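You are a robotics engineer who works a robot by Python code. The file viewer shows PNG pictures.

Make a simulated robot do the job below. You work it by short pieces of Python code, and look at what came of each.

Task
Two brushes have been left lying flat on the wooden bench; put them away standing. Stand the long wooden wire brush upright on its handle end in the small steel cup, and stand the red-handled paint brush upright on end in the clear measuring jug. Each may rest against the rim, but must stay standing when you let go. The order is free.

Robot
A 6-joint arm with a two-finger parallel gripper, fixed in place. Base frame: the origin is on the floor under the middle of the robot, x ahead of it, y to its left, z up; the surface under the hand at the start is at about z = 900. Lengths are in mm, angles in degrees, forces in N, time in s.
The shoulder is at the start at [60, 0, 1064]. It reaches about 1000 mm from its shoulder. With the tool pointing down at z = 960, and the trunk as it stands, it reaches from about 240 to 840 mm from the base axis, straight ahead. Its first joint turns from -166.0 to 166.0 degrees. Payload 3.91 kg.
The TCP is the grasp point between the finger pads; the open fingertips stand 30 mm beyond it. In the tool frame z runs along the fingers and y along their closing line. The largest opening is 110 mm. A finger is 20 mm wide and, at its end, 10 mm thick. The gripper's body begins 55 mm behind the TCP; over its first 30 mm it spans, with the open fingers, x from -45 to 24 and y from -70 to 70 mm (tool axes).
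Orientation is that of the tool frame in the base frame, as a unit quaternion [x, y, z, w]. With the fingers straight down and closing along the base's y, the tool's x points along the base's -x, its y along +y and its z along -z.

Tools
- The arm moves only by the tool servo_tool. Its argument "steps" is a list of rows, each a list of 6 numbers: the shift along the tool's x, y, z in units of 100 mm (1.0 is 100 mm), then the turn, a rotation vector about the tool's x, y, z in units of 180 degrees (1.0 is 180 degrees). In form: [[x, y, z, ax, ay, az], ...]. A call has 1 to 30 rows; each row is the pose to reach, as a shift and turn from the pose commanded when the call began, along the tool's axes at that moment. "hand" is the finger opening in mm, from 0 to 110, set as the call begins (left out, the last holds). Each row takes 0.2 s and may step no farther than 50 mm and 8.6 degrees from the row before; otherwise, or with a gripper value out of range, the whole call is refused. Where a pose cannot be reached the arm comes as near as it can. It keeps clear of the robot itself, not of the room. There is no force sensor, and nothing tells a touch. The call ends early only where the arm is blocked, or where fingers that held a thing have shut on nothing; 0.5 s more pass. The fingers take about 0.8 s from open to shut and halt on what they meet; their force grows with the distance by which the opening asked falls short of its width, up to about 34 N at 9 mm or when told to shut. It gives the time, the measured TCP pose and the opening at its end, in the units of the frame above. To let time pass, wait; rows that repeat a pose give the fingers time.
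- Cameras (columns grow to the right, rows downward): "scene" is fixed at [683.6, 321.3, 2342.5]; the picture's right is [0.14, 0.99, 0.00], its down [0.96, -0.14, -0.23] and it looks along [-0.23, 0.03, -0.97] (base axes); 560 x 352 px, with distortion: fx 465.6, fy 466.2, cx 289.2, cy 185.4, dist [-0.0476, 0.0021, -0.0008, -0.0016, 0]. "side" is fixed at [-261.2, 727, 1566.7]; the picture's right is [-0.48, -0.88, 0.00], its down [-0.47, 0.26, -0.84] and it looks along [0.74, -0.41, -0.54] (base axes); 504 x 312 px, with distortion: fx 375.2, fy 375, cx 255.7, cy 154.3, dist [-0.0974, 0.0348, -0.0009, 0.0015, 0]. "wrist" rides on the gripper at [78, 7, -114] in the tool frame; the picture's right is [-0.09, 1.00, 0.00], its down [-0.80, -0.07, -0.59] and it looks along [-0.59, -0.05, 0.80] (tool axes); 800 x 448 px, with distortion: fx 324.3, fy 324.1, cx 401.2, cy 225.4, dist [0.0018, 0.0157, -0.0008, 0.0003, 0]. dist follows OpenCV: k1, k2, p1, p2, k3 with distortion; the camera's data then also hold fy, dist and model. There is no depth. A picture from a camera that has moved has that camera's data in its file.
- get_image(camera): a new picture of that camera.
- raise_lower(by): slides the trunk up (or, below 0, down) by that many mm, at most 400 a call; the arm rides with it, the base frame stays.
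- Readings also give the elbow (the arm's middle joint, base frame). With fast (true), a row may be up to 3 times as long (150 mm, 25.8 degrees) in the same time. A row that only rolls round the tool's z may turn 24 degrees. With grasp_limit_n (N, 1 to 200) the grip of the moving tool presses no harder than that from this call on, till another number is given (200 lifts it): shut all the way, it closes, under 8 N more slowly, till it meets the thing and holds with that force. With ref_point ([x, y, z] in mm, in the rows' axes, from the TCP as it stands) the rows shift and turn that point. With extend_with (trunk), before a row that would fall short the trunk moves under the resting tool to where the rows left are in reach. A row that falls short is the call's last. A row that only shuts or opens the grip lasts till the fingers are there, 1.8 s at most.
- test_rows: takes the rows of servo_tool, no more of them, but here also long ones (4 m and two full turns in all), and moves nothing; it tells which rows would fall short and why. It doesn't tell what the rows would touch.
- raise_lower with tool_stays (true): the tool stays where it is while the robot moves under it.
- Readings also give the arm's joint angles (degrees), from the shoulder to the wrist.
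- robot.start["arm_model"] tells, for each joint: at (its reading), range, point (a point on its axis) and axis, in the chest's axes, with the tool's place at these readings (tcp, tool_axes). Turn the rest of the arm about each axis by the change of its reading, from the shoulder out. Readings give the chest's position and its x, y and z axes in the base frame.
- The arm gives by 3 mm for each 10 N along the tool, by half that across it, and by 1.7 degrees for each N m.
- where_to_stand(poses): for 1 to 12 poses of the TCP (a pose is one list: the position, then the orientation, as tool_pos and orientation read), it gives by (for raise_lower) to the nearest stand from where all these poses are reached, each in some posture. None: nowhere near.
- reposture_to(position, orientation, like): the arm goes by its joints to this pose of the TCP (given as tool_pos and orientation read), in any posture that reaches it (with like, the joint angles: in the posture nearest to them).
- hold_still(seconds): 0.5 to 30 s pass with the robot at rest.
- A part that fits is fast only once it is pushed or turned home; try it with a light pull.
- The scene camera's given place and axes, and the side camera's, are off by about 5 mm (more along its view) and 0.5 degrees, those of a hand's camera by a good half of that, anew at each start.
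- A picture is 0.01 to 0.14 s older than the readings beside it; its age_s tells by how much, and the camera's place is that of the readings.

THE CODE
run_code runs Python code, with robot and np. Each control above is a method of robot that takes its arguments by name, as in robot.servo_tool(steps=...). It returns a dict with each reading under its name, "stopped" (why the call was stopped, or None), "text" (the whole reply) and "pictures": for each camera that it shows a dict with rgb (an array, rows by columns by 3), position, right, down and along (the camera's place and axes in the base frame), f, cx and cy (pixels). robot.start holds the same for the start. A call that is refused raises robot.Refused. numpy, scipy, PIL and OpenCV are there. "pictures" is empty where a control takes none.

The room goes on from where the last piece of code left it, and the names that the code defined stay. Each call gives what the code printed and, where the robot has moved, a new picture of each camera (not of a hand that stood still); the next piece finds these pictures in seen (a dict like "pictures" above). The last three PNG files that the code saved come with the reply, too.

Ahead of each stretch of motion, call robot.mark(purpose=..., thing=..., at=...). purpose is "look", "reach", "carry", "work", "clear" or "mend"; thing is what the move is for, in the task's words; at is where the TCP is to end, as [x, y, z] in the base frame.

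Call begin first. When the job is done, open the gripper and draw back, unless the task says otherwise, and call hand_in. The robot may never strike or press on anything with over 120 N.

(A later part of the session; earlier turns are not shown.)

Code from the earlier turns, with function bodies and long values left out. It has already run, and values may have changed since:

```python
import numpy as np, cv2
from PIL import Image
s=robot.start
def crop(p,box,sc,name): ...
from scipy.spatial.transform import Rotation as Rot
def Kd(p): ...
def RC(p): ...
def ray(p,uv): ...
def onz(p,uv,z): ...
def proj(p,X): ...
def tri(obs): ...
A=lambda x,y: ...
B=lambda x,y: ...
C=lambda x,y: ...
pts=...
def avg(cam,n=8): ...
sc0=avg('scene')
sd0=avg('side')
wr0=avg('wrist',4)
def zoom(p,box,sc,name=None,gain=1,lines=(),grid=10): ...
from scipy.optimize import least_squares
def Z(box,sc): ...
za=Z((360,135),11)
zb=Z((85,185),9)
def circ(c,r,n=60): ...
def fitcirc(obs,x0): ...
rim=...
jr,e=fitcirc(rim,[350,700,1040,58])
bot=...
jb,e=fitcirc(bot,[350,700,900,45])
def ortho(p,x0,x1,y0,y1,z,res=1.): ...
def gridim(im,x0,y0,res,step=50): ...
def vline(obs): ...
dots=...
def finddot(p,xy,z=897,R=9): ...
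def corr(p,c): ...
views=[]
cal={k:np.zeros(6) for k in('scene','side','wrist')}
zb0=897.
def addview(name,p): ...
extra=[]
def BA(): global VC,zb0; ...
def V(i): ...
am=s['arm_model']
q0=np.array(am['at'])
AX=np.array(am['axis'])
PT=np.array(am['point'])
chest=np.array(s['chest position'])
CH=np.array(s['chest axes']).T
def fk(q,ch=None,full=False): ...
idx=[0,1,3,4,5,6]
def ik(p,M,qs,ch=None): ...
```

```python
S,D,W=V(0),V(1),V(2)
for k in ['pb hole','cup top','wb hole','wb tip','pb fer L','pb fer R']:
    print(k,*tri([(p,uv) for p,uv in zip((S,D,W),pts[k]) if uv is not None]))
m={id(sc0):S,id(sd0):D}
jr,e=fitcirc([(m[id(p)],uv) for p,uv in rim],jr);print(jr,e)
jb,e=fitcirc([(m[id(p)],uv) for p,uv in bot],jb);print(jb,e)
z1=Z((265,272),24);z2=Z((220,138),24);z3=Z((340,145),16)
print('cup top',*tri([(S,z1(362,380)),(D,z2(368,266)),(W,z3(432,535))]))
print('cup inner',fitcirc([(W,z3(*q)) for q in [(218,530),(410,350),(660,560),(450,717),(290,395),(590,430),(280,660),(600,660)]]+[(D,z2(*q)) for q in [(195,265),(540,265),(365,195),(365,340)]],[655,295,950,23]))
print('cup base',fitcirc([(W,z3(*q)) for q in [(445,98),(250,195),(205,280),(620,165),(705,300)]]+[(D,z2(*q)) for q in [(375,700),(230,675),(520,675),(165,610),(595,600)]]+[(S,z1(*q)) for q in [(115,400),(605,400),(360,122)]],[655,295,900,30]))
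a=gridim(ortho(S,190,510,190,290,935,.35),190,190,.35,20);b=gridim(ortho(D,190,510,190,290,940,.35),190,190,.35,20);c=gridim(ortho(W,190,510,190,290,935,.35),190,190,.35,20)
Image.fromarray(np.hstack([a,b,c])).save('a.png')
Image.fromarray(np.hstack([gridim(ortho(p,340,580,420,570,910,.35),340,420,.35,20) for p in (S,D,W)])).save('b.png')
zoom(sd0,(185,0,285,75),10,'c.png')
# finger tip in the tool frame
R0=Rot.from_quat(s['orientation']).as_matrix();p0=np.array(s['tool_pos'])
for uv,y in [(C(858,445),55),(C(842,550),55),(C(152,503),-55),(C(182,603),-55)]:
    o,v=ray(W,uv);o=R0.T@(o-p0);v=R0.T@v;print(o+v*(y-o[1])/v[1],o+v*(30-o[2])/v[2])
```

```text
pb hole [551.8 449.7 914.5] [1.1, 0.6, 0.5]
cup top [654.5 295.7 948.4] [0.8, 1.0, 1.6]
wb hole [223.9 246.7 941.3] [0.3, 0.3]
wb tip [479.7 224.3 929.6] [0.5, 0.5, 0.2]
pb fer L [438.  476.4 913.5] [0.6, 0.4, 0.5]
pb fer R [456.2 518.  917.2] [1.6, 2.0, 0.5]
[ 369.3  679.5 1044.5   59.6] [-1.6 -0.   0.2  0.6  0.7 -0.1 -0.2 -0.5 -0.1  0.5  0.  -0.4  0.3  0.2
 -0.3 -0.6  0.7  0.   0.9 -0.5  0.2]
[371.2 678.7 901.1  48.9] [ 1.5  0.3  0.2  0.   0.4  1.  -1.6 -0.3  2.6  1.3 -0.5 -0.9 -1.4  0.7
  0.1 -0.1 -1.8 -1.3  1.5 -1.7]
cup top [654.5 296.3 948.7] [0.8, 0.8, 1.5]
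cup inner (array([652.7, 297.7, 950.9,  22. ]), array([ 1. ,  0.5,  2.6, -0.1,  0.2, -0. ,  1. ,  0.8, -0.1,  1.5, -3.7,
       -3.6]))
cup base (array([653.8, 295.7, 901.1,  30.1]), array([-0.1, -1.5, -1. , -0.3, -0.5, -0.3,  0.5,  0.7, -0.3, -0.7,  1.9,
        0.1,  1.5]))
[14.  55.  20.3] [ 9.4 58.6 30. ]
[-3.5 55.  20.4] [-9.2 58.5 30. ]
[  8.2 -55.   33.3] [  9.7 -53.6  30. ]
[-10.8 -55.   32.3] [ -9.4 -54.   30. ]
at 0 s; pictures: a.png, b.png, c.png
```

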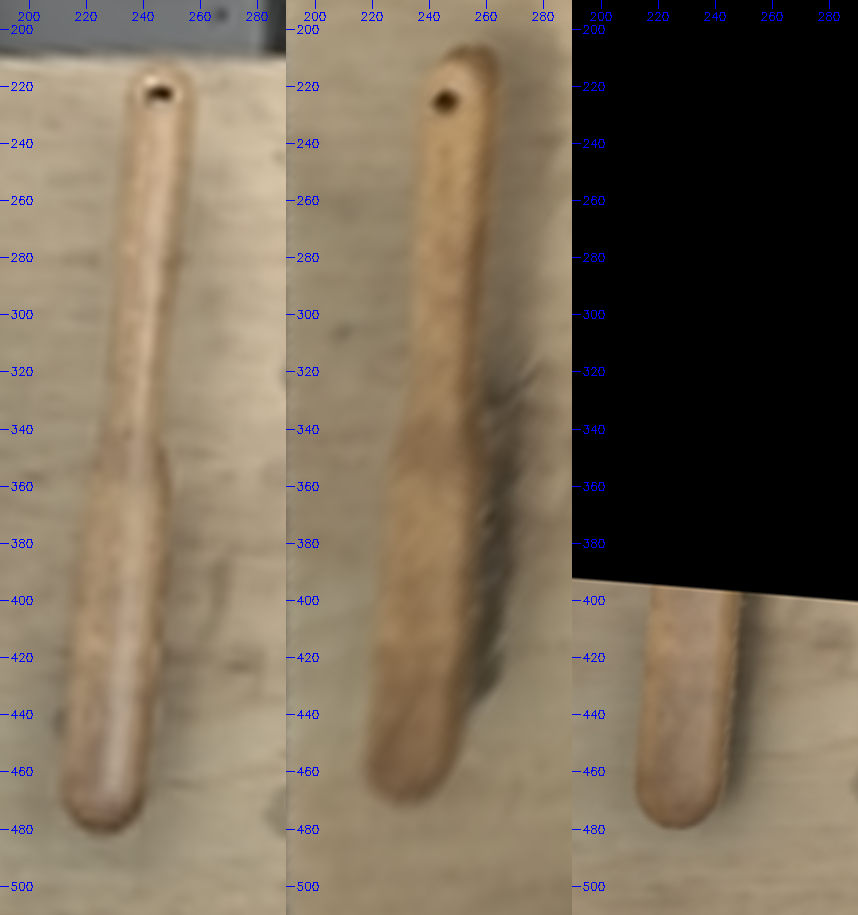

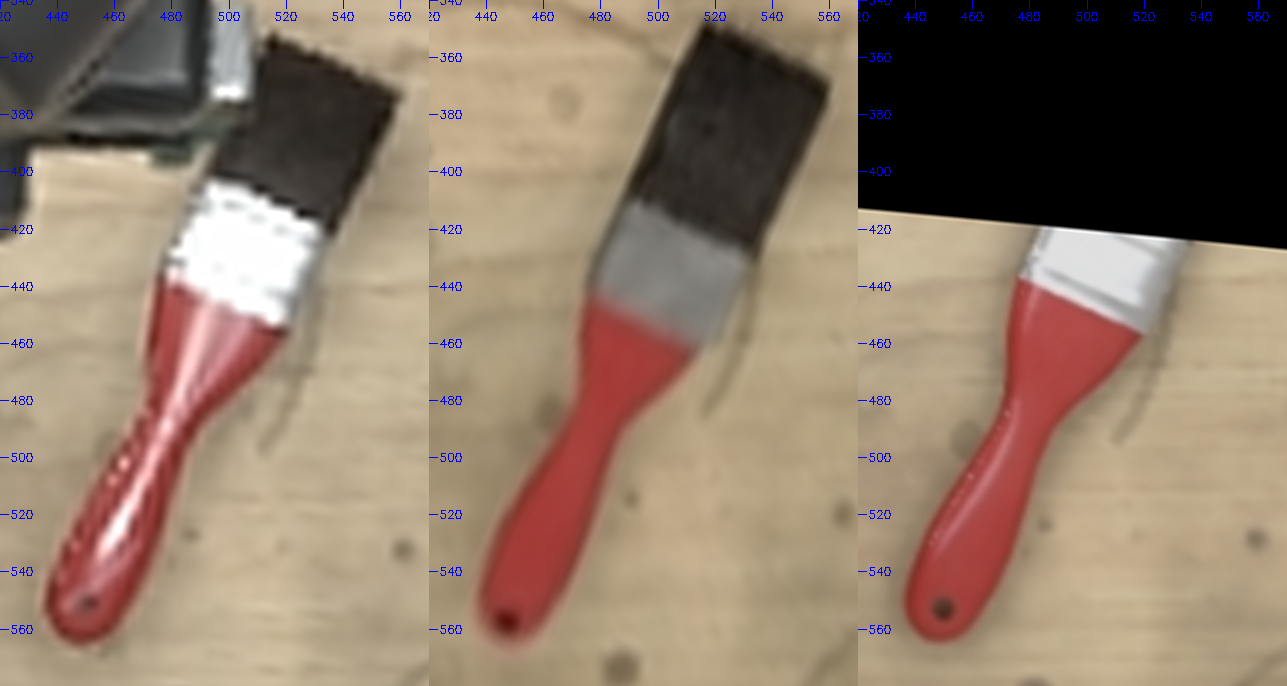

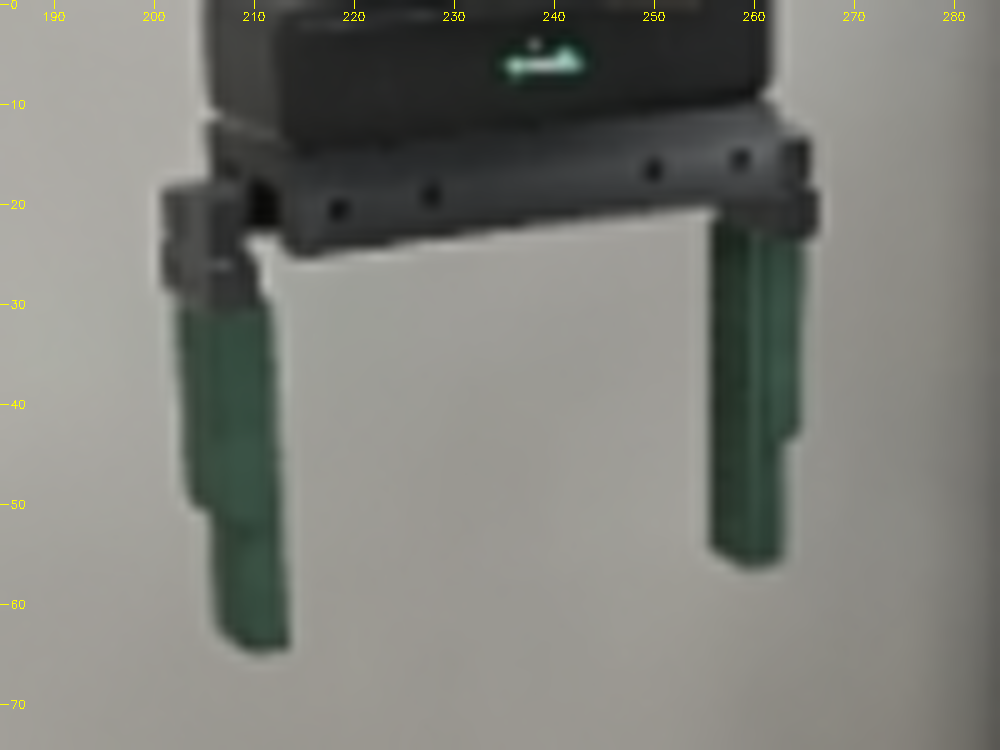

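```python
extra.clear()
for uv,X in [(C(858,445),(10,55,30)),(C(842,550),(-10,55,30)),(C(152,503),(10,-55,30)),(C(182,603),(-10,-55,30))]:
    extra.append(('wrist',wr0,np.array(uv),np.array(wr0['position'])+R0@(np.array(X)-[78,7,-114]),2.))
for uv,X in [((213.4,64.5),(10,55,30)),((255.5,54.3),(-10,-55,30)),((262.8,55.7),(10,-65,30)),((206.3,62.5),(-10,65,30))]:
    print(uv,proj(D,p0+R0@X))
    extra.append(('side',sd0,np.array(uv),p0+R0@X,1.))
BA();S,D,W=V(0),V(1),V(2)
def Rz(a): return Rot.from_euler('z',a,degrees=True).as_matrix()
def Ry(a): return Rot.from_euler('y',a,degrees=True).as_matrix()
def ori(head,pitch,camtop=False):
    # fingers point along heading, pitch below the horizontal
    M=Rz(head)@Ry(90+pitch)
    return M@Rz(180) if camtop else M
for a in (20,30,35):
    M=ori(-4.8,90+a);c=np.array([375,234,932.]);q,e=ik(c-15*M[:,2],M,q0);print('pick',a,q,round(e,1))
    for h in (-30,-15,0,15,25,45,60):
        M=ori(h,a+4);c=np.array([654,296,1068.]);q2,e=ik(c-15*M[:,2],M,[q[0],q[1],0,q[3],60*np.sign(h-24),40,-60*np.sign(h-24)]);print('   place',h,q2,round(e,1))
a=25
M=ori(-23,90-a);c=np.array([418,510,908.]);q,e=ik(c-22*M[:,2],M,q0);print('pick pb',a,q,round(e,1))
for h in (157,140,120,100,80):
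    M=ori(h,a+10,True);c=np.array([370,679,1062.]);q2,e=ik(c-22*M[:,2],M,[q[0],q[1],0,q[3],60,60,20]);print('   place',h,q2,round(e,1))
```

```text
(213.4, 64.5) [[214.6  64.6]]
(255.5, 54.3) [[255.3  54.3]]
(262.8, 55.7) [[263.5  56. ]]
(206.3, 62.5) [[206.7  62.7]]
scene [-0.72, -0.14, 1.02, 0.06, -0.23, -0.47]
side [0.61, -0.01, 2.77, 0.09, 0.15, -0.02]
wrist [-2.93, 1.18, 4.43, -0.1, -0.04, 0.2]
bench 898.4135348022076 sd z,x,y [2.5 1.9 1.3] rms 0.34228394348384794 max 2.5547122588257025 dot0 [589.3 480.6]
pick 20 [-38.2  38.4   0.   94.4  15.2  62.9  34.2] 0.0
   place -30 [-44.3  49.5   0.   81.2 -80.5  63.1 125.2] 0.0
   place -15 [-40.1  44.8   0.   90.9 -96.9  49.  130.7] 0.0
   place 0 [ -33.    41.2    0.    96.9 -121.    35.5  141.2] 0.0
   place 15 [ -23.8   38.6    0.    96.7 -158.5   22.5  163.6] 0.0
   place 25 [-33.7  36.9   0.   88.9  34.7 -14.  -30.4] 0.0
   place 45 [ -17.7   37.5    0.    82.4   97.2   25.  -109.8] 0.0
   place 60 [ -14.5   40.4    0.    76.9   84.1   40.9 -104.7] 0.0
pick 30 [-35.1  42.6   0.   89.   19.6  73.3  30.1] 0.0
   place -30 [-43.9  47.5   0.   78.2 -68.1  59.2 114.6] 0.0
   place -15 [-40.5  43.    0.   87.4 -79.9  44.  115.3] 0.0
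   place 0 [-34.6  39.5   0.   94.  -97.7  28.4 119.9] 0.0
   place 15 [ -25.4   37.3    0.    95.4 -133.5   11.9  140. ] 0.0
   place 25 [-30.9  36.1   0.   86.7  32.   -1.8 -28.8] 27.9
   place 45 [-23.4  36.1   0.   79.3  60.2  20.6 -71.1] 0.0
   place 60 [-18.4  38.9   0.   74.1  63.6  37.9 -84.2] 0.0
pick 35 [-33.8  44.8   0.   86.4  21.5  78.3  28.6] 0.0
   place -30 [-43.5  46.8   0.   76.1 -61.2  58.2 108.7] 0.0
   place -15 [-40.7  42.4   0.   84.9 -69.9  43.1 106.1] 0.0
   place 0 [-35.9  39.2   0.   91.4 -81.5  27.5 104.9] 0.0
   place 15 [ -28.7   37.2    0.    94.9 -101.9   10.9  110.9] 0.0
   place 25 [ -21.9   36.5    0.    92.  -136.9   -2.1  134.9] 7.9
   place 45 [-25.5  36.1   0.   78.3  43.7  22.  -54.1] 0.0
   place 60 [-20.3  38.6   0.   72.6  53.3  38.2 -74. ] 0.0
pick pb 25 [-69.   56.3   0.   70.8 -30.   57.7 109.4] 0.0
   place 157 [-54.2  74.    0.    5.8  56.3 106.2  91.1] 0.0
   place 140 [-54.   63.    0.   28.5  55.   85.9  91.1] 0.0
   place 120 [-55.3  54.    0.   46.2  55.8  63.5  96.2] 0.0
   place 100 [-58.9  47.6   0.   58.7  54.9  41.1 106.4] 0.0
   place 80 [-65.8  44.1   0.   67.3  39.4  18.4 133.8] 0.0
at 0 s; pictures: none, as the robot has not moved
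```

```python
from scipy.interpolate import PchipInterpolator
cmd={'p':p0.copy(),'M':R0.copy(),'q':np.array(s['joint angles']),'ch':chest.copy()}
def timed(fn,vmax=40,wmax=7.5,nmin=2,ramp=.25):
    ts=np.linspace(0,1,301);Ps=[fn(t) for t in ts]
    d=[max(np.linalg.norm(b[0]-a[0])/vmax,np.degrees(Rot.from_matrix(a[1].T@b[1]).magnitude())/wmax)+1e-9 for a,b in zip(Ps,Ps[1:])]
    c=np.r_[0,np.cumsum(d)]
    for n in range(nmin,80):
        k=np.arange(n);w=np.minimum(1,np.minimum((k+1)/2.5,(n-k)/3.))
        if w.sum()>=c[-1]:break
    u=np.cumsum(w)/w.sum()*c[-1]
    return [fn(float(np.interp(x,c,ts))) for x in u]
def line(p,M,pa=None,Ma=None):
    pa=cmd['p'].copy() if pa is None else pa;Ma=cmd['M'].copy() if Ma is None else Ma
    rv=Rot.from_matrix(Ma.T@M).as_rotvec()
    return lambda t:(pa+t*(np.array(p)-pa),Ma@Rot.from_rotvec(t*rv).as_matrix())
def rows(path):
    return [[round(float(x),5) for x in np.r_[cmd['M'].T@(p-cmd['p'])/100,Rot.from_matrix(cmd['M'].T@M).as_rotvec()/np.pi]] for p,M in path]
def check(path,pts=(),test=True,q=None):
    q=cmd['q'] if q is None else q
    for p,M in path:
        q,e=ik(p,M,q,cmd['ch']);print(p,q[idx],round(e,1),*[p+M@x for x in pts])
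    if test: print(len(path),robot.test_rows(steps=rows(path))['text'])
def go(path,**k):
    global last
    r=robot.servo_tool(steps=rows(path),**k);last=r
    cmd['p'],cmd['M']=path[-1][0].copy(),path[-1][1].copy();cmd['q']=np.array(r['joint angles']);cmd['ch']=np.array(r['chest position'])
    print(r['text']);print('stopped',r['stopped'],'err',np.array(r['tool_pos'])-cmd['p'],np.degrees((Rot.from_quat(r['orientation'])*Rot.from_matrix(cmd['M']).inv()).as_rotvec()))
    return r
for k in ['cup top','wb hole','wb tip']:
    print(k,*tri([(p,uv) for p,uv in zip((S,D,W),pts[k]) if uv is not None]))
Mw=ori(-4.8,120);gw=np.array([378,232,931.])-15*Mw[:,2]
path=timed(line(gw+[0,0,120],Mw));check(path)
```

```text
cup top [656.7 292.7 946.7] [0.9, 1.0, 1.6]
wb hole [226.2 243.9 939.5] [0.2, 0.2]
wb tip [481.9 221.4 927.9] [0.5, 0.5, 0.2]
[ 463.3  368.1 1321.1] [-48.7  32.5  38.    1.1 110.5  49.4] 0.0
[ 455.3  354.1 1294.7] [-47.5  30.6  44.8   3.5 107.5  49.2] 0.0
[ 445.3  336.5 1261.8] [-45.9  28.8  52.3   6.2 104.2  48.4] 0.0
[ 435.4  319.  1228.8] [-44.2  27.8  58.9   8.7 101.2  47.2] 0.0
[ 425.4  301.5 1195.8] [-42.4  27.3  64.9  11.1  98.5  45.5] 0.0
[ 415.4  284.  1162.9] [-40.6  27.4  70.3  13.3  95.9  43.4] 0.0
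[ 405.4  266.4 1129.9] [-38.7  28.1  75.3  15.2  93.5  41. ] 0.0
[ 395.5  248.9 1097. ] [-36.8  29.4  79.7  17.   91.2  38.3] 0.0
[ 388.8  237.2 1075. ] [-35.4  30.7  82.4  18.1  89.7  36.3] 0.0
[ 385.5  231.4 1064. ] [-34.8  31.4  83.6  18.6  89.   35.3] 0.0
10 every row is in reach
at 0 s; pictures: scene, wrist, side
```

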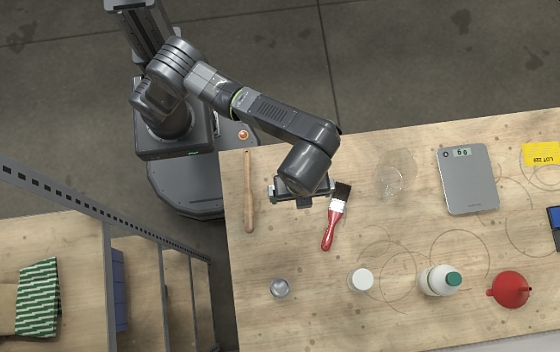

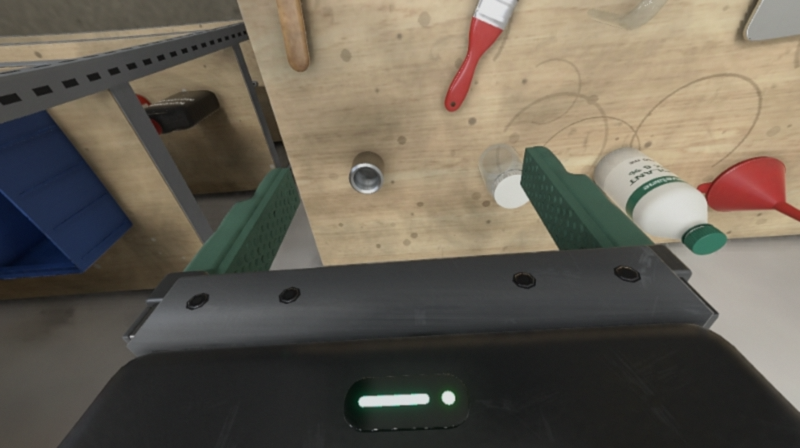

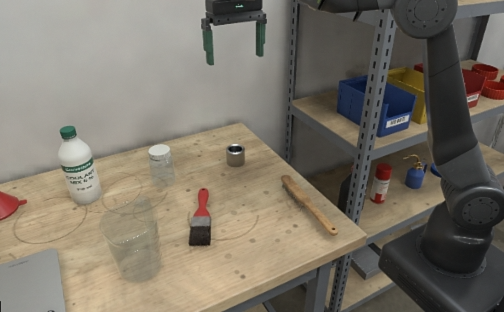

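```python
robot.mark(purpose='reach',thing='long wooden wire brush',at=[float(x) for x in gw])
r=go(path,hand=60)
wr1=avg('wrist',4);addview('wrist',wr1);BA();S,D,W,W1=V(0),V(1),V(2),V(3)
Image.fromarray(np.hstack([gridim(ortho(p,190,510,180,290,936,.35),190,180,.35,20) for p in (S,W1,W)])).save('a.png')
zoom(wr1,(280,0,520,280),4,'b.png',grid=20)
```

```text
clock: 3.0
tool_pos: [386.3, 228.1, 1066.2]
orientation: [0.043, 0.965, 0.012, -0.258]
finger_gap: 59.5
joint angles: [-34.3, 30.9, 0.0, 83.8, 18.5, 89.2, 35.1]
elbow: [207.3, 100.1, 1458.5]
joints allow a turn about the tool's z of: [130.0, -200.0]
trunk travel left (down, up): [-479.0, 61.0]
chest position: [0.9, 1.9, 1064.7]
chest axes: [[1.0, 0.0, -0.0008], [0.0, 1.0, -0.0008], [0.0008, 0.0008, 1.0]]
stopped None err [ 0.8 -3.3  2.2] [ 0.1 -0.1 -0.3]
wrist 7 [3, 7, 20, 21, 22, 23, 24]
scene [-0.74, -0.3, -0.1, 0.1, -0.23, -0.43]
side [0.15, 0.51, 0.25, 0.07, 0.2, 0.01]
wrist [-2.97, 1.58, 3.57, -0.03, -0.03, 0.24]
bench 898.0447148494233 sd z,x,y [1.8 1.6 1.2] rms 0.34820343896436207 max 2.6083632359363946 dot0 [588.3 480.9]
at 3 s; pictures: scene, wrist, side, a.png, b.png
```

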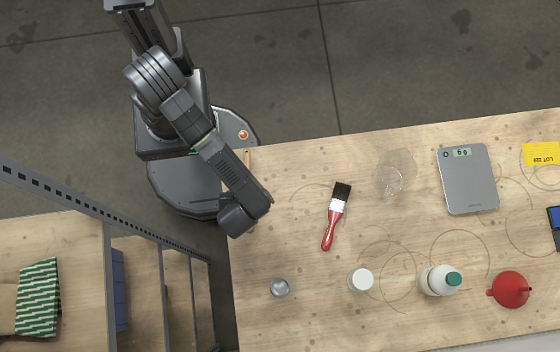

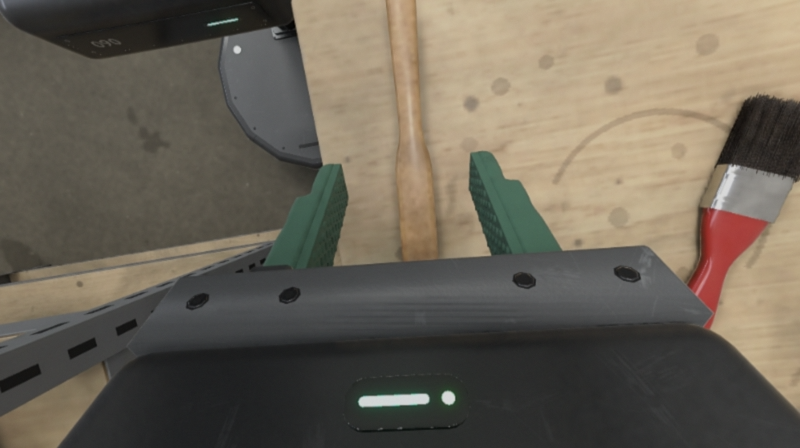

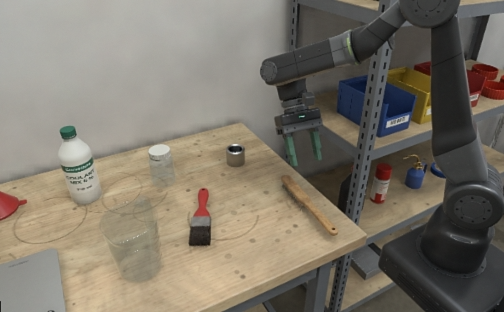

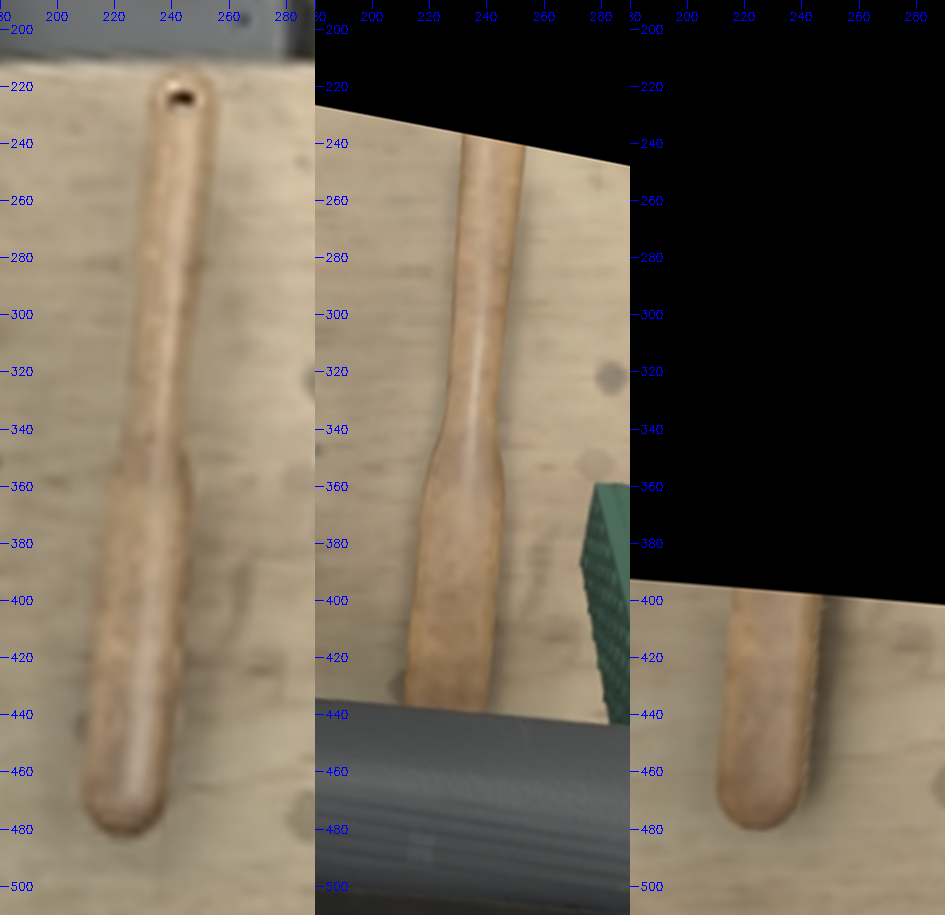

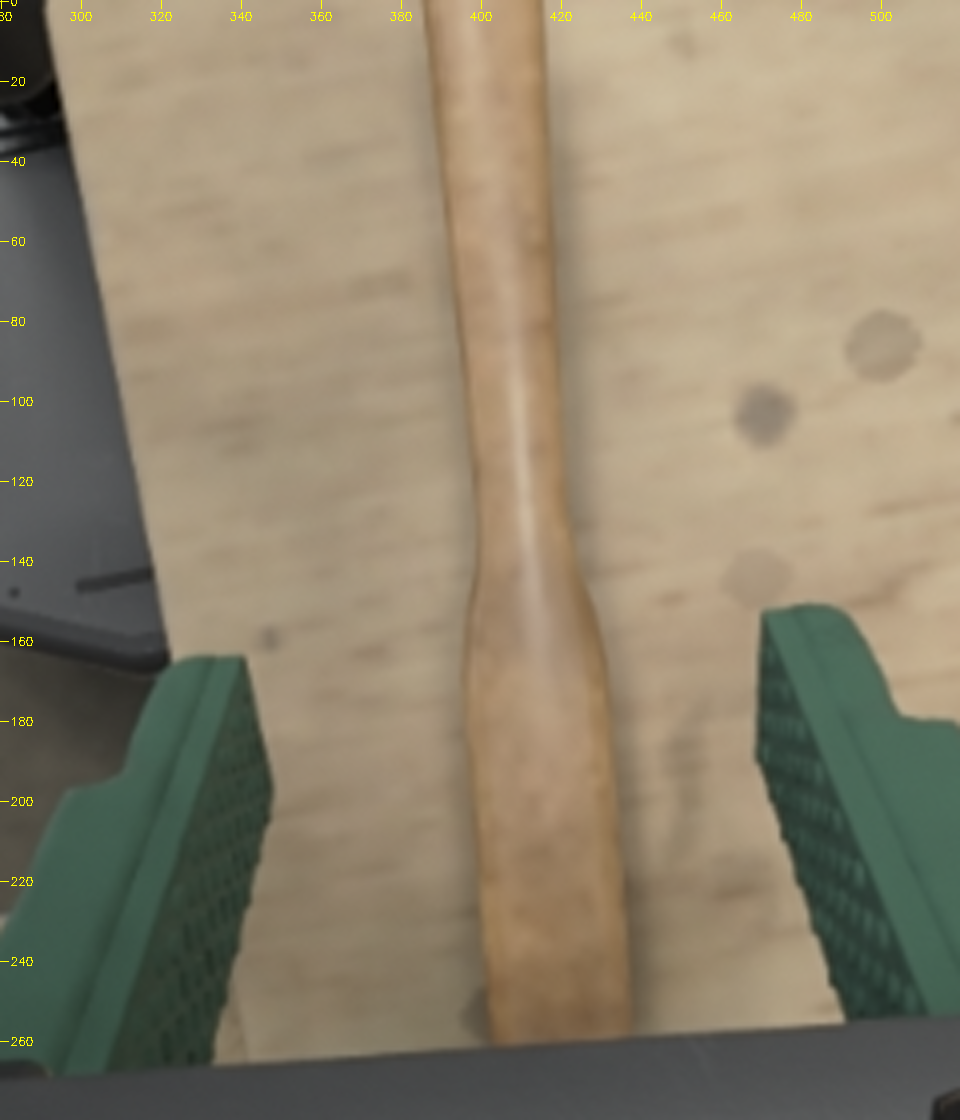

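```python
print(wr1['position']-cmd['M']@[78,7,-114]-cmd['p'], wr0['position']-R0@[78,7,-114]-p0)
cmd['p']+=np.array([0.4,-2.0,1.4])
gw=np.array([383,230.6,930.])-15*Mw[:,2]
robot.mark(purpose='reach',thing='long wooden wire brush',at=[float(x) for x in gw])
r=go(timed(line(gw,Mw),vmax=32))
wr2=robot.get_image(camera='wrist')['pictures']['wrist']
r=go([(gw,Mw)],hand=0)
wr3=avg('wrist',3);sd3=avg('side',5)
zoom(wr2,(250,0,570,280),3,'a.png',grid=20);zoom(wr3,(250,0,570,280),3,'b.png',grid=20);zoom(sd3,(255,130,355,250),8,'c.png')
```

```text
[ 1.3 -5.   0.5] [ 1.1 -1.1 -0.3]
clock: 4.7
tool_pos: [388.9, 229.6, 943.8]
orientation: [0.043, 0.965, 0.012, -0.258]
finger_gap: 59.5
joint angles: [-34.4, 42.9, 0.0, 88.4, 19.4, 73.5, 29.7]
elbow: [273.0, 145.1, 1413.5]
joints allow a turn about the tool's z of: [140.0, -200.0]
trunk travel left (down, up): [-479.0, 61.0]
chest position: [1.1, 2.1, 1064.7]
chest axes: [[1.0, 0.0, -0.001], [0.0, 1.0, -0.001], [0.001, 0.001, 1.0]]
stopped None err [-1.6 -0.4  0.8] [ 0.1 -0.1 -0.3]
clock: 5.6
tool_pos: [389.0, 229.9, 944.3]
orientation: [0.042, 0.965, 0.011, -0.259]
finger_gap: 29.1
joint angles: [-34.4, 43.0, 0.0, 88.3, 19.3, 73.7, 29.9]
elbow: [273.0, 145.1, 1413.5]
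joints allow a turn about the tool's z of: [140.0, -200.0]
trunk travel left (down, up): [-479.0, 61.0]
chest position: [0.9, 2.0, 1064.8]
chest axes: [[1.0, 0.0, -0.0008], [0.0, 1.0, -0.0009], [0.0008, 0.0009, 1.0]]
stopped None err [-1.5 -0.1  1.3] [-0.   0.  -0.2]
at 6 s; pictures: scene, wrist, side, a.png, b.png, c.png
```

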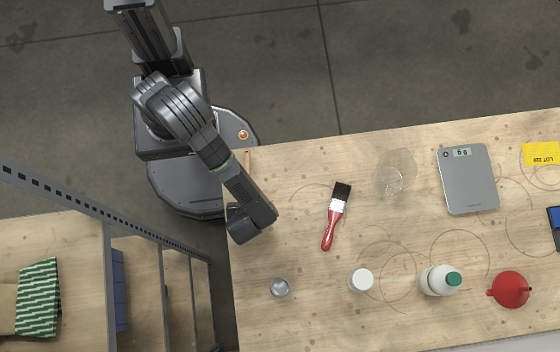

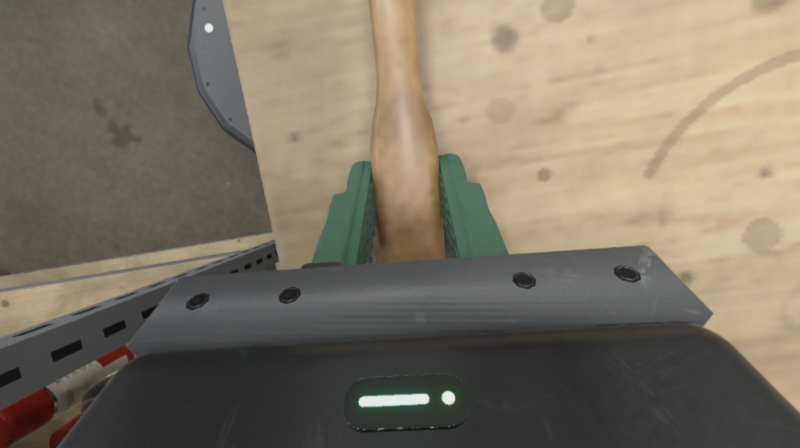

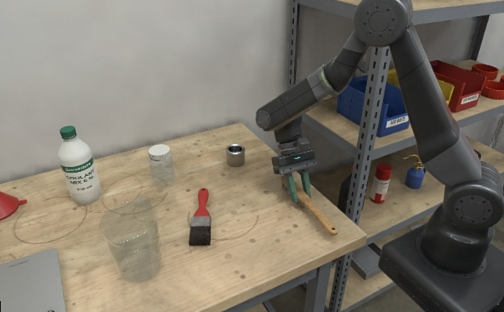

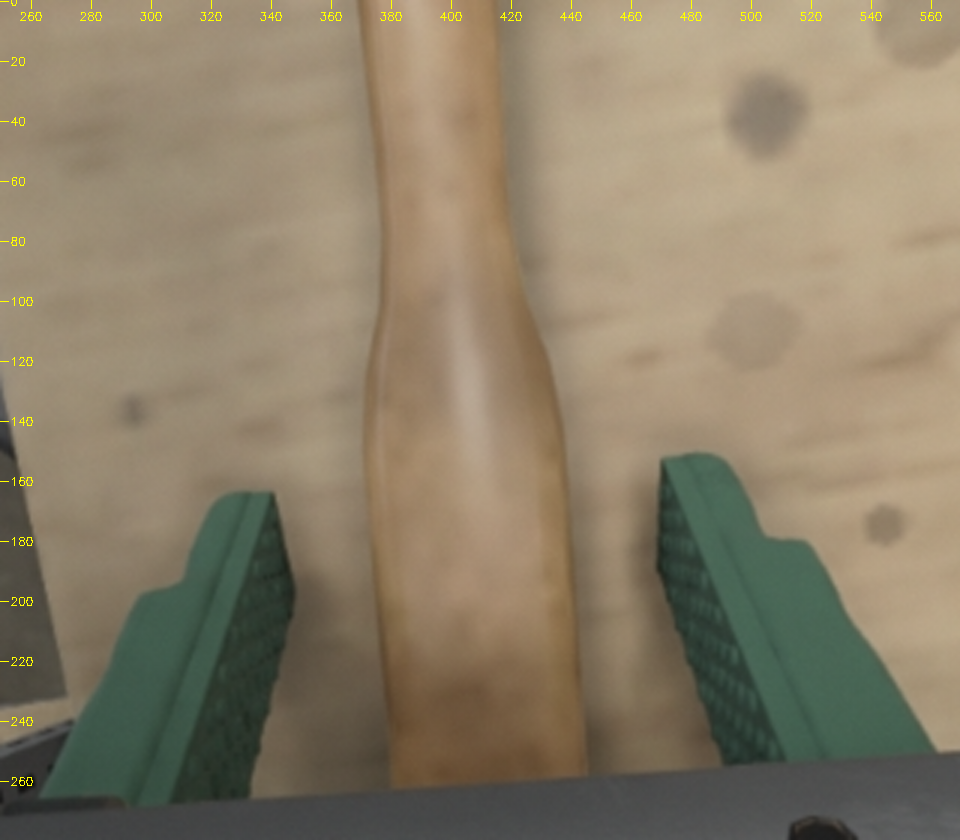

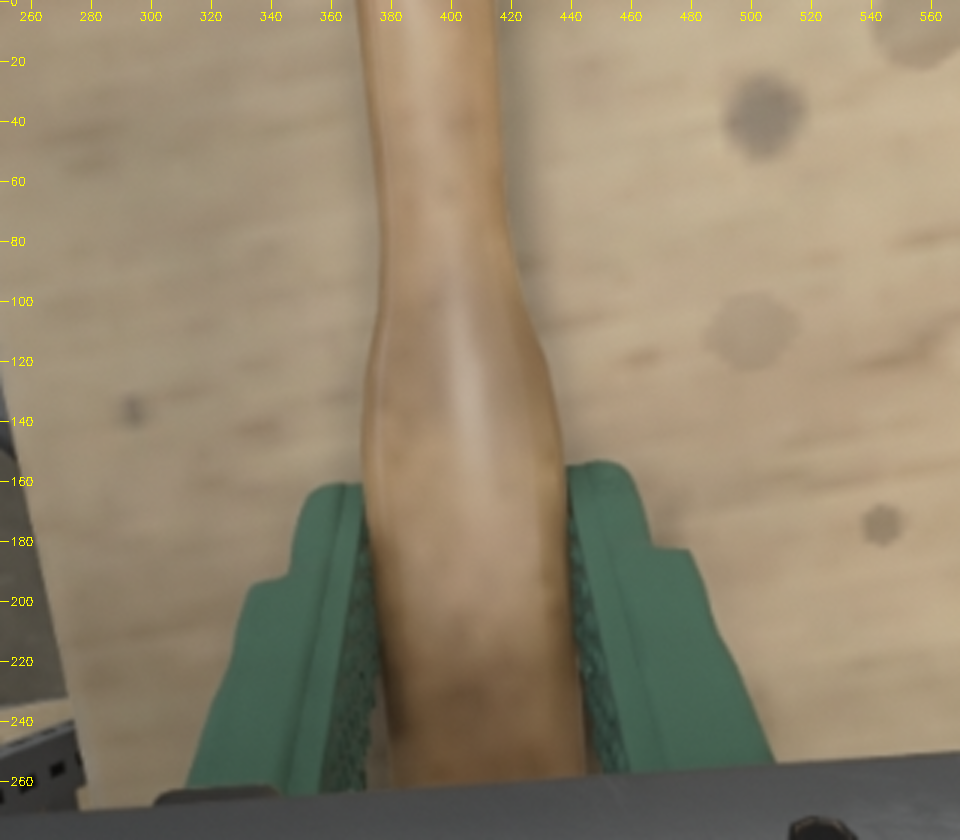

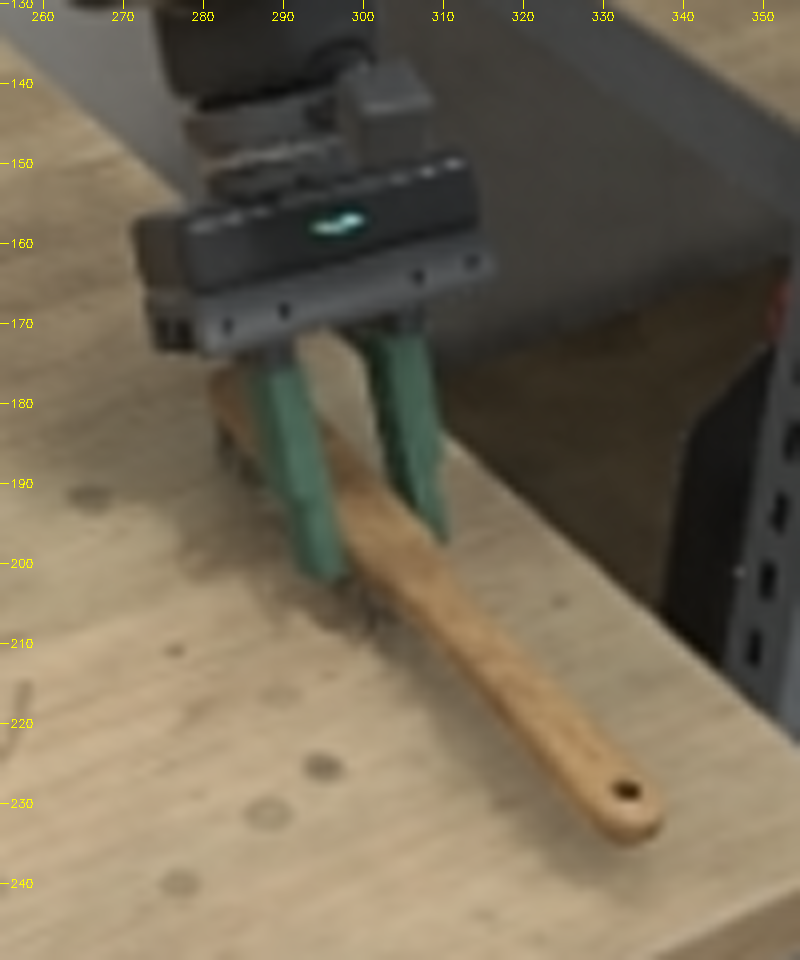

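```python
addview('wrist',wr3);sc3=avg('scene',5);addview('scene',sc3);BA();S,D,W=V(0),V(1),V(2)
cb,e=fitcirc([(W,z3(*q)) for q in [(445,98),(250,195),(205,280),(620,165),(705,300)]]+[(D,z2(*q)) for q in [(375,700),(230,675),(520,675),(165,610),(595,600)]]+[(S,z1(*q)) for q in [(115,400),(605,400),(360,122)]],[655,295,900,30]);print(cb,tri([(S,z1(362,380)),(D,z2(368,266)),(W,z3(432,535))]))
tipT=Mw.T@(np.array([214,244.3,932.5])-gw);topT=Mw.T@(np.array([481,222.5,929])-gw);print(tipT,topT)
ss=lambda t:(lambda u:u*u*(3-2*u))(np.clip(t,0,1))
H=58.;hv=Rz(H)[:,0]
Mh=ori(H,30);ph=np.array([cb[0],cb[1],978.])-Mh@tipT
def fn(t):
    a=np.clip((t-.08)/.92,0,1)**1.25
    p=gw+(ph-gw)*t**1.7;p[2]=gw[2]+(ph[2]-gw[2])*(1-(1-t)**2.3)
    return p,ori(-4.8+(H+4.8)*np.clip((t-.08)/.92,0,1)**.95,120-90*a)
path=timed(fn,vmax=35,wmax=7);check(path,[tipT,topT],test=False)
```

```text
wrist 2 [3, 25]
scene 23 [0, 1, 3, 4, 5, 6, 7, 8, 9, 10, 11, 12, 13, 14, 15, 18, 19, 20, 21, 22, 23, 24, 26]
scene [-0.84, -0.46, 2.28, 0.11, -0.21, -0.44]
side [0.27, 0.07, 0.98, 0.06, 0.19, 0.0]
wrist [-3.11, 1.67, 3.67, 0.01, 0.02, 0.25]
bench 898.8425964306947 sd z,x,y [1.5 1.3 1. ] rms 0.3417747193389834 max 3.138910372548935 dot0 [587.8 481.1]
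[654.3 293.3 899.6  30.1] (array([655. , 293.9, 947.4]), [0.8, 0.8, 1.4])
[148.1  -0.5  97.6] [-85.7   0.1 -33.3]
[391.1 230.1 956.7] [-34.3  41.9  87.6  19.   75.4  30.2] 0.0 [214.6 244.4 946.2] [481.6 222.6 942.7]
[394.7 230.9 983.8] [-34.3  39.4  86.3  18.3  79.   30.9] 0.0 [218.1 242.9 972.5] [485.3 224.6 970.2]
[ 402.1  232.4 1013.5] [-35.9  36.1  85.2  14.4  80.6  29.3] 0.0 [226.4 227.5 989.7] [ 493.7  234.9 1006.4]
[ 411.4  234.4 1038.2] [-37.2  33.2  84.5  10.7  80.5  27.5] 0.0 [239.4 214.9 999.6] [ 502.8  244.6 1038.9]
[ 422.3  236.7 1059.3] [-38.3  30.7  84.    7.3  79.3  25.3] 0.0 [ 256.5  204.6 1005.1] [ 512.1  254.  1068.3]
[ 434.5  239.3 1077.3] [-39.   28.6  83.7   4.2  77.1  22.7] 0.0 [ 277.2  196.5 1007.6] [ 521.6  262.9 1094.9]
[ 447.9  242.1 1092.8] [-39.3  26.8  83.6   1.7  74.   19.7] 0.0 [ 301.   190.7 1007.7] [ 531.1  271.1 1119. ]
[ 462.3  245.2 1106.1] [-39.4  25.3  83.7  -0.3  70.2  16.4] 0.0 [ 327.7  187.3 1006.1] [ 540.5  278.7 1140.8]
[ 477.6  248.4 1117.3] [-39.   24.1  83.9  -1.5  65.6  12.6] 0.0 [ 356.6  186.5 1003.3] [ 550.   285.3 1160.3]
[ 493.7  251.9 1126.8] [-38.2  23.2  84.2  -1.9  60.4   8.3] 0.0 [387.5 188.4 999.7] [ 559.5  291.  1177.7]
[ 510.7  255.5 1134.6] [-37.   22.6  84.4  -1.1  54.8   3.3] 0.0 [419.9 193.  995.6] [ 569.2  295.5 1193. ]
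[ 528.4  259.2 1140.9] [-35.5  22.5  84.4   1.2  49.1  -2.9] 0.0 [453.4 200.3 991.4] [ 579.3  299.  1206.3]
[ 546.8  263.1 1145.9] [-33.6  22.8  83.9   5.6  43.7 -10.7] 0.0 [487.4 210.3 987.3] [ 589.9  301.2 1217.6]
[ 565.9  267.2 1149.7] [-31.3  23.6  82.8  12.5  39.  -20.7] 0.0 [521.8 222.7 983.7] [ 601.2  302.4 1226.9]
[ 585.6  271.4 1152.3] [-28.6  25.   81.   22.3  35.9 -33.2] 0.0 [555.9 237.5 980.7] [ 613.2  302.4 1234.3]
[ 605.9  275.7 1154. ] [-25.5  27.   78.4  34.7  34.8 -47.7] 0.0 [589.6 254.4 978.7] [ 626.2  301.3 1239.9]
[ 626.9  280.1 1154.8] [-22.1  29.5  75.5  48.1  35.9 -62.7] 0.0 [622.5 273.1 977.7] [ 640.3  299.4 1243.7]
[ 641.1  283.1 1155. ] [-19.8  31.6  73.3  56.6  37.8 -72. ] 0.0 [643.8 286.4 977.7] [ 650.4  297.6 1245.3]
[ 648.3  284.7 1155.1] [-18.7  32.8  72.2  60.5  39.1 -76.2] 0.0 [654.3 293.3 978. ] [ 655.6  296.6 1245.9]
at 6 s; pictures: none, as the robot has not moved
```

```python
t=robot.test_rows(steps=rows(path))['text'];print(t)
assert 'every row' in t
robot.mark(purpose='carry',thing='long wooden wire brush',at=[float(x) for x in ph-[0,0,72]])
r=go(path)
sd4=avg('side',8);sc4=avg('scene',8);wr4=avg('wrist',2)
D4=corr(sd4,cal['side']);S4=corr(sc4,cal['scene'])
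def marks(): return np.array([cmd['p']+cmd['M']@x for x in (tipT,topT)])
zoom(D4,(195,45,305,175),8,'a.png',lines=[marks()]);zoom(S4,(250,260,305,310),16,'b.png',lines=[marks()]);zoom(wr4,(250,0,570,280),3,'c.png',grid=20)
```

```text
every row is in reach
clock: 10.2
tool_pos: [647.4, 287.6, 1154.5]
orientation: [-0.42, 0.756, 0.244, 0.438]
finger_gap: 29.0
joint angles: [-18.9, 32.5, 0.0, 72.5, 60.7, 38.9, -76.4]
elbow: [236.5, 59.4, 1455.5]
joints allow a turn about the tool's z of: [250.0, -90.0]
trunk travel left (down, up): [-479.0, 61.0]
chest position: [0.1, 0.7, 1065.0]
chest axes: [[1.0, 0.0, -0.0013], [0.0, 1.0, -0.0006], [0.0013, 0.0006, 1.0]]
stopped None err [-0.9  2.9 -0.6] [ 0.2 -0.1  0.1]
at 10 s; pictures: scene, wrist, side, a.png, b.png, c.png
```

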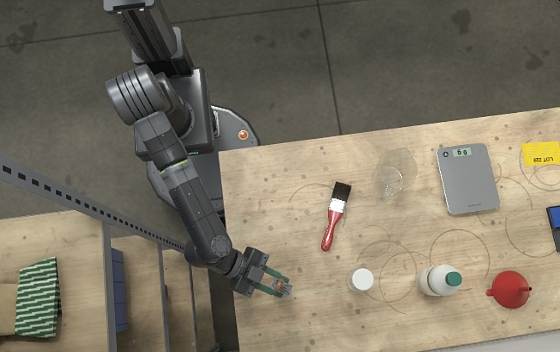

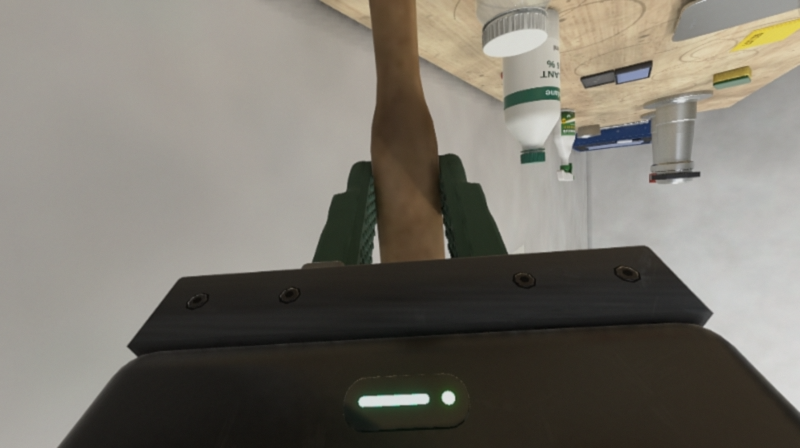

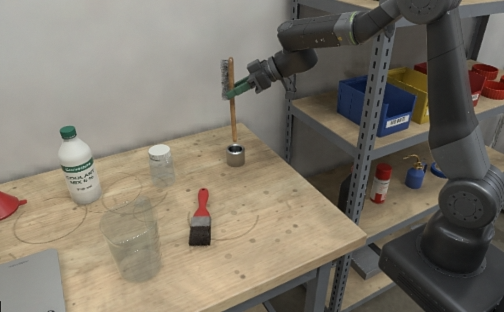

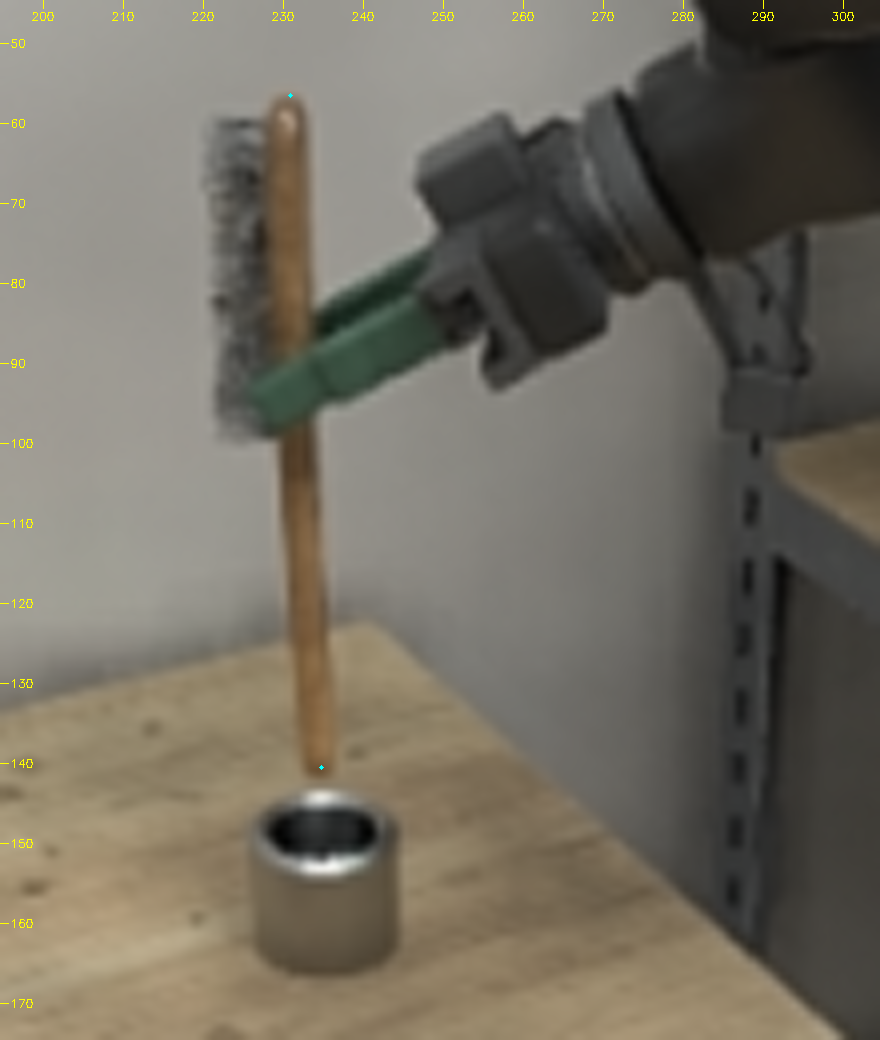

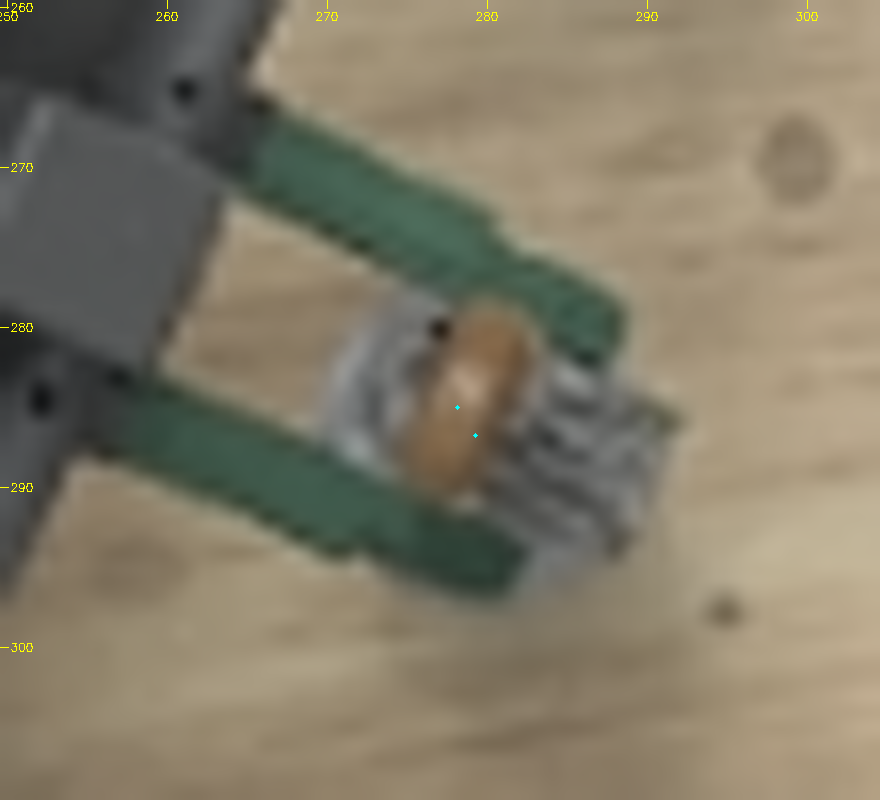

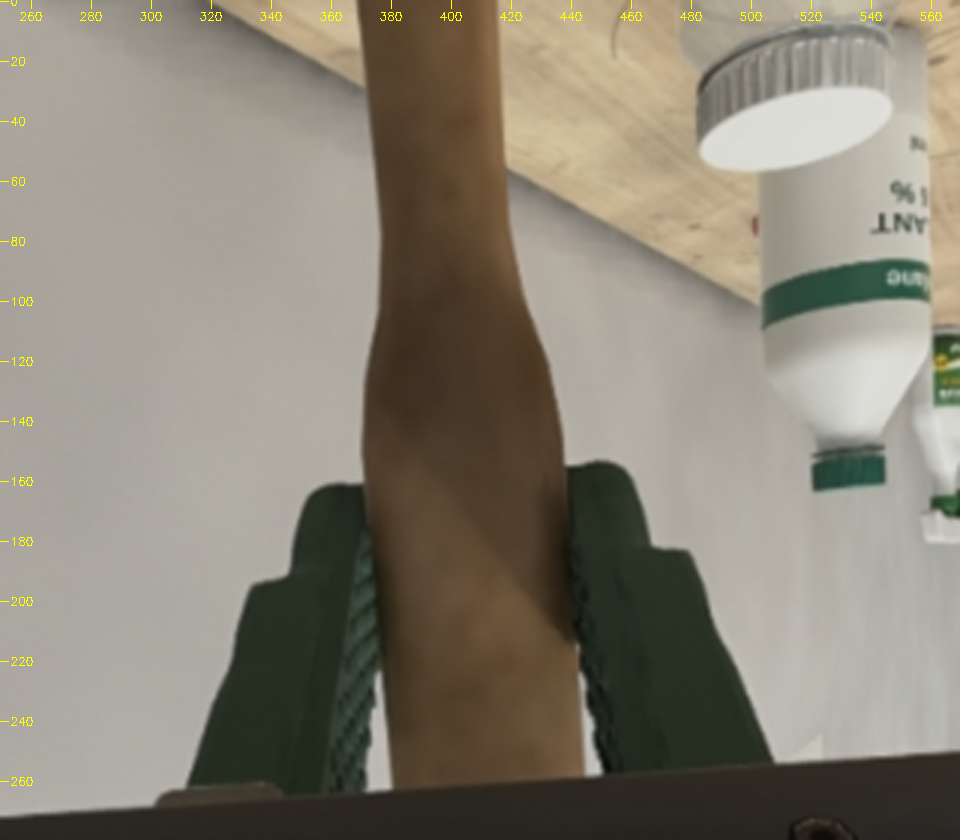

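```python
zoom(W,(340,145,395,200),16,'a.png',1.5,lines=[circ([cb[0]-.8,cb[1],950],22.5),circ([cb[0]-.8,cb[1],950],30),circ([cb[0]-.8,cb[1],905],22.5,30),circ([cb[0]-.8,cb[1],899],30,30)])
def plane(p,o,u,a0,a1,z0,z1,res):
    a,z=np.meshgrid(np.arange(a0,a1,res),np.arange(z1,z0,-res))
    X=np.array([o[0],o[1],0])+a.reshape(-1,1)*u+z.reshape(-1,1)*np.array([0,0,1.])
    uv=proj(p,X).astype(np.float32)
    im=cv2.remap(p.get('rgbf',p['rgb']).astype(np.float32),uv[:,0].reshape(a.shape),uv[:,1].reshape(a.shape),cv2.INTER_CUBIC).clip(0,255).astype(np.uint8).copy()
    for x in range(int(-(-a0//10)*10),int(a1),10):
        c=int(round((x-a0)/res));cv2.putText(im,str(x),(c-8,12),0,.33,(0,0,255),1)
        for zz in range(int(-(-z0//10)*10),int(z1),10):
            rr=int(round((z1-zz)/res));cv2.circle(im,(c,rr),1 if x==0 else 0,(0,0,255),-1);cv2.putText(im,str(zz),(0,rr+4),0,.33,(0,0,255),1)
    return im
Image.fromarray(plane(D4,cb,-hv,-60,60,870,1270,.33)).save('b.png')
Image.fromarray(plane(D4,cb,-hv,-50,50,910,1040,.125)).save('c.png')
```

```text
at 10 s; pictures: a.png, b.png, c.png
```

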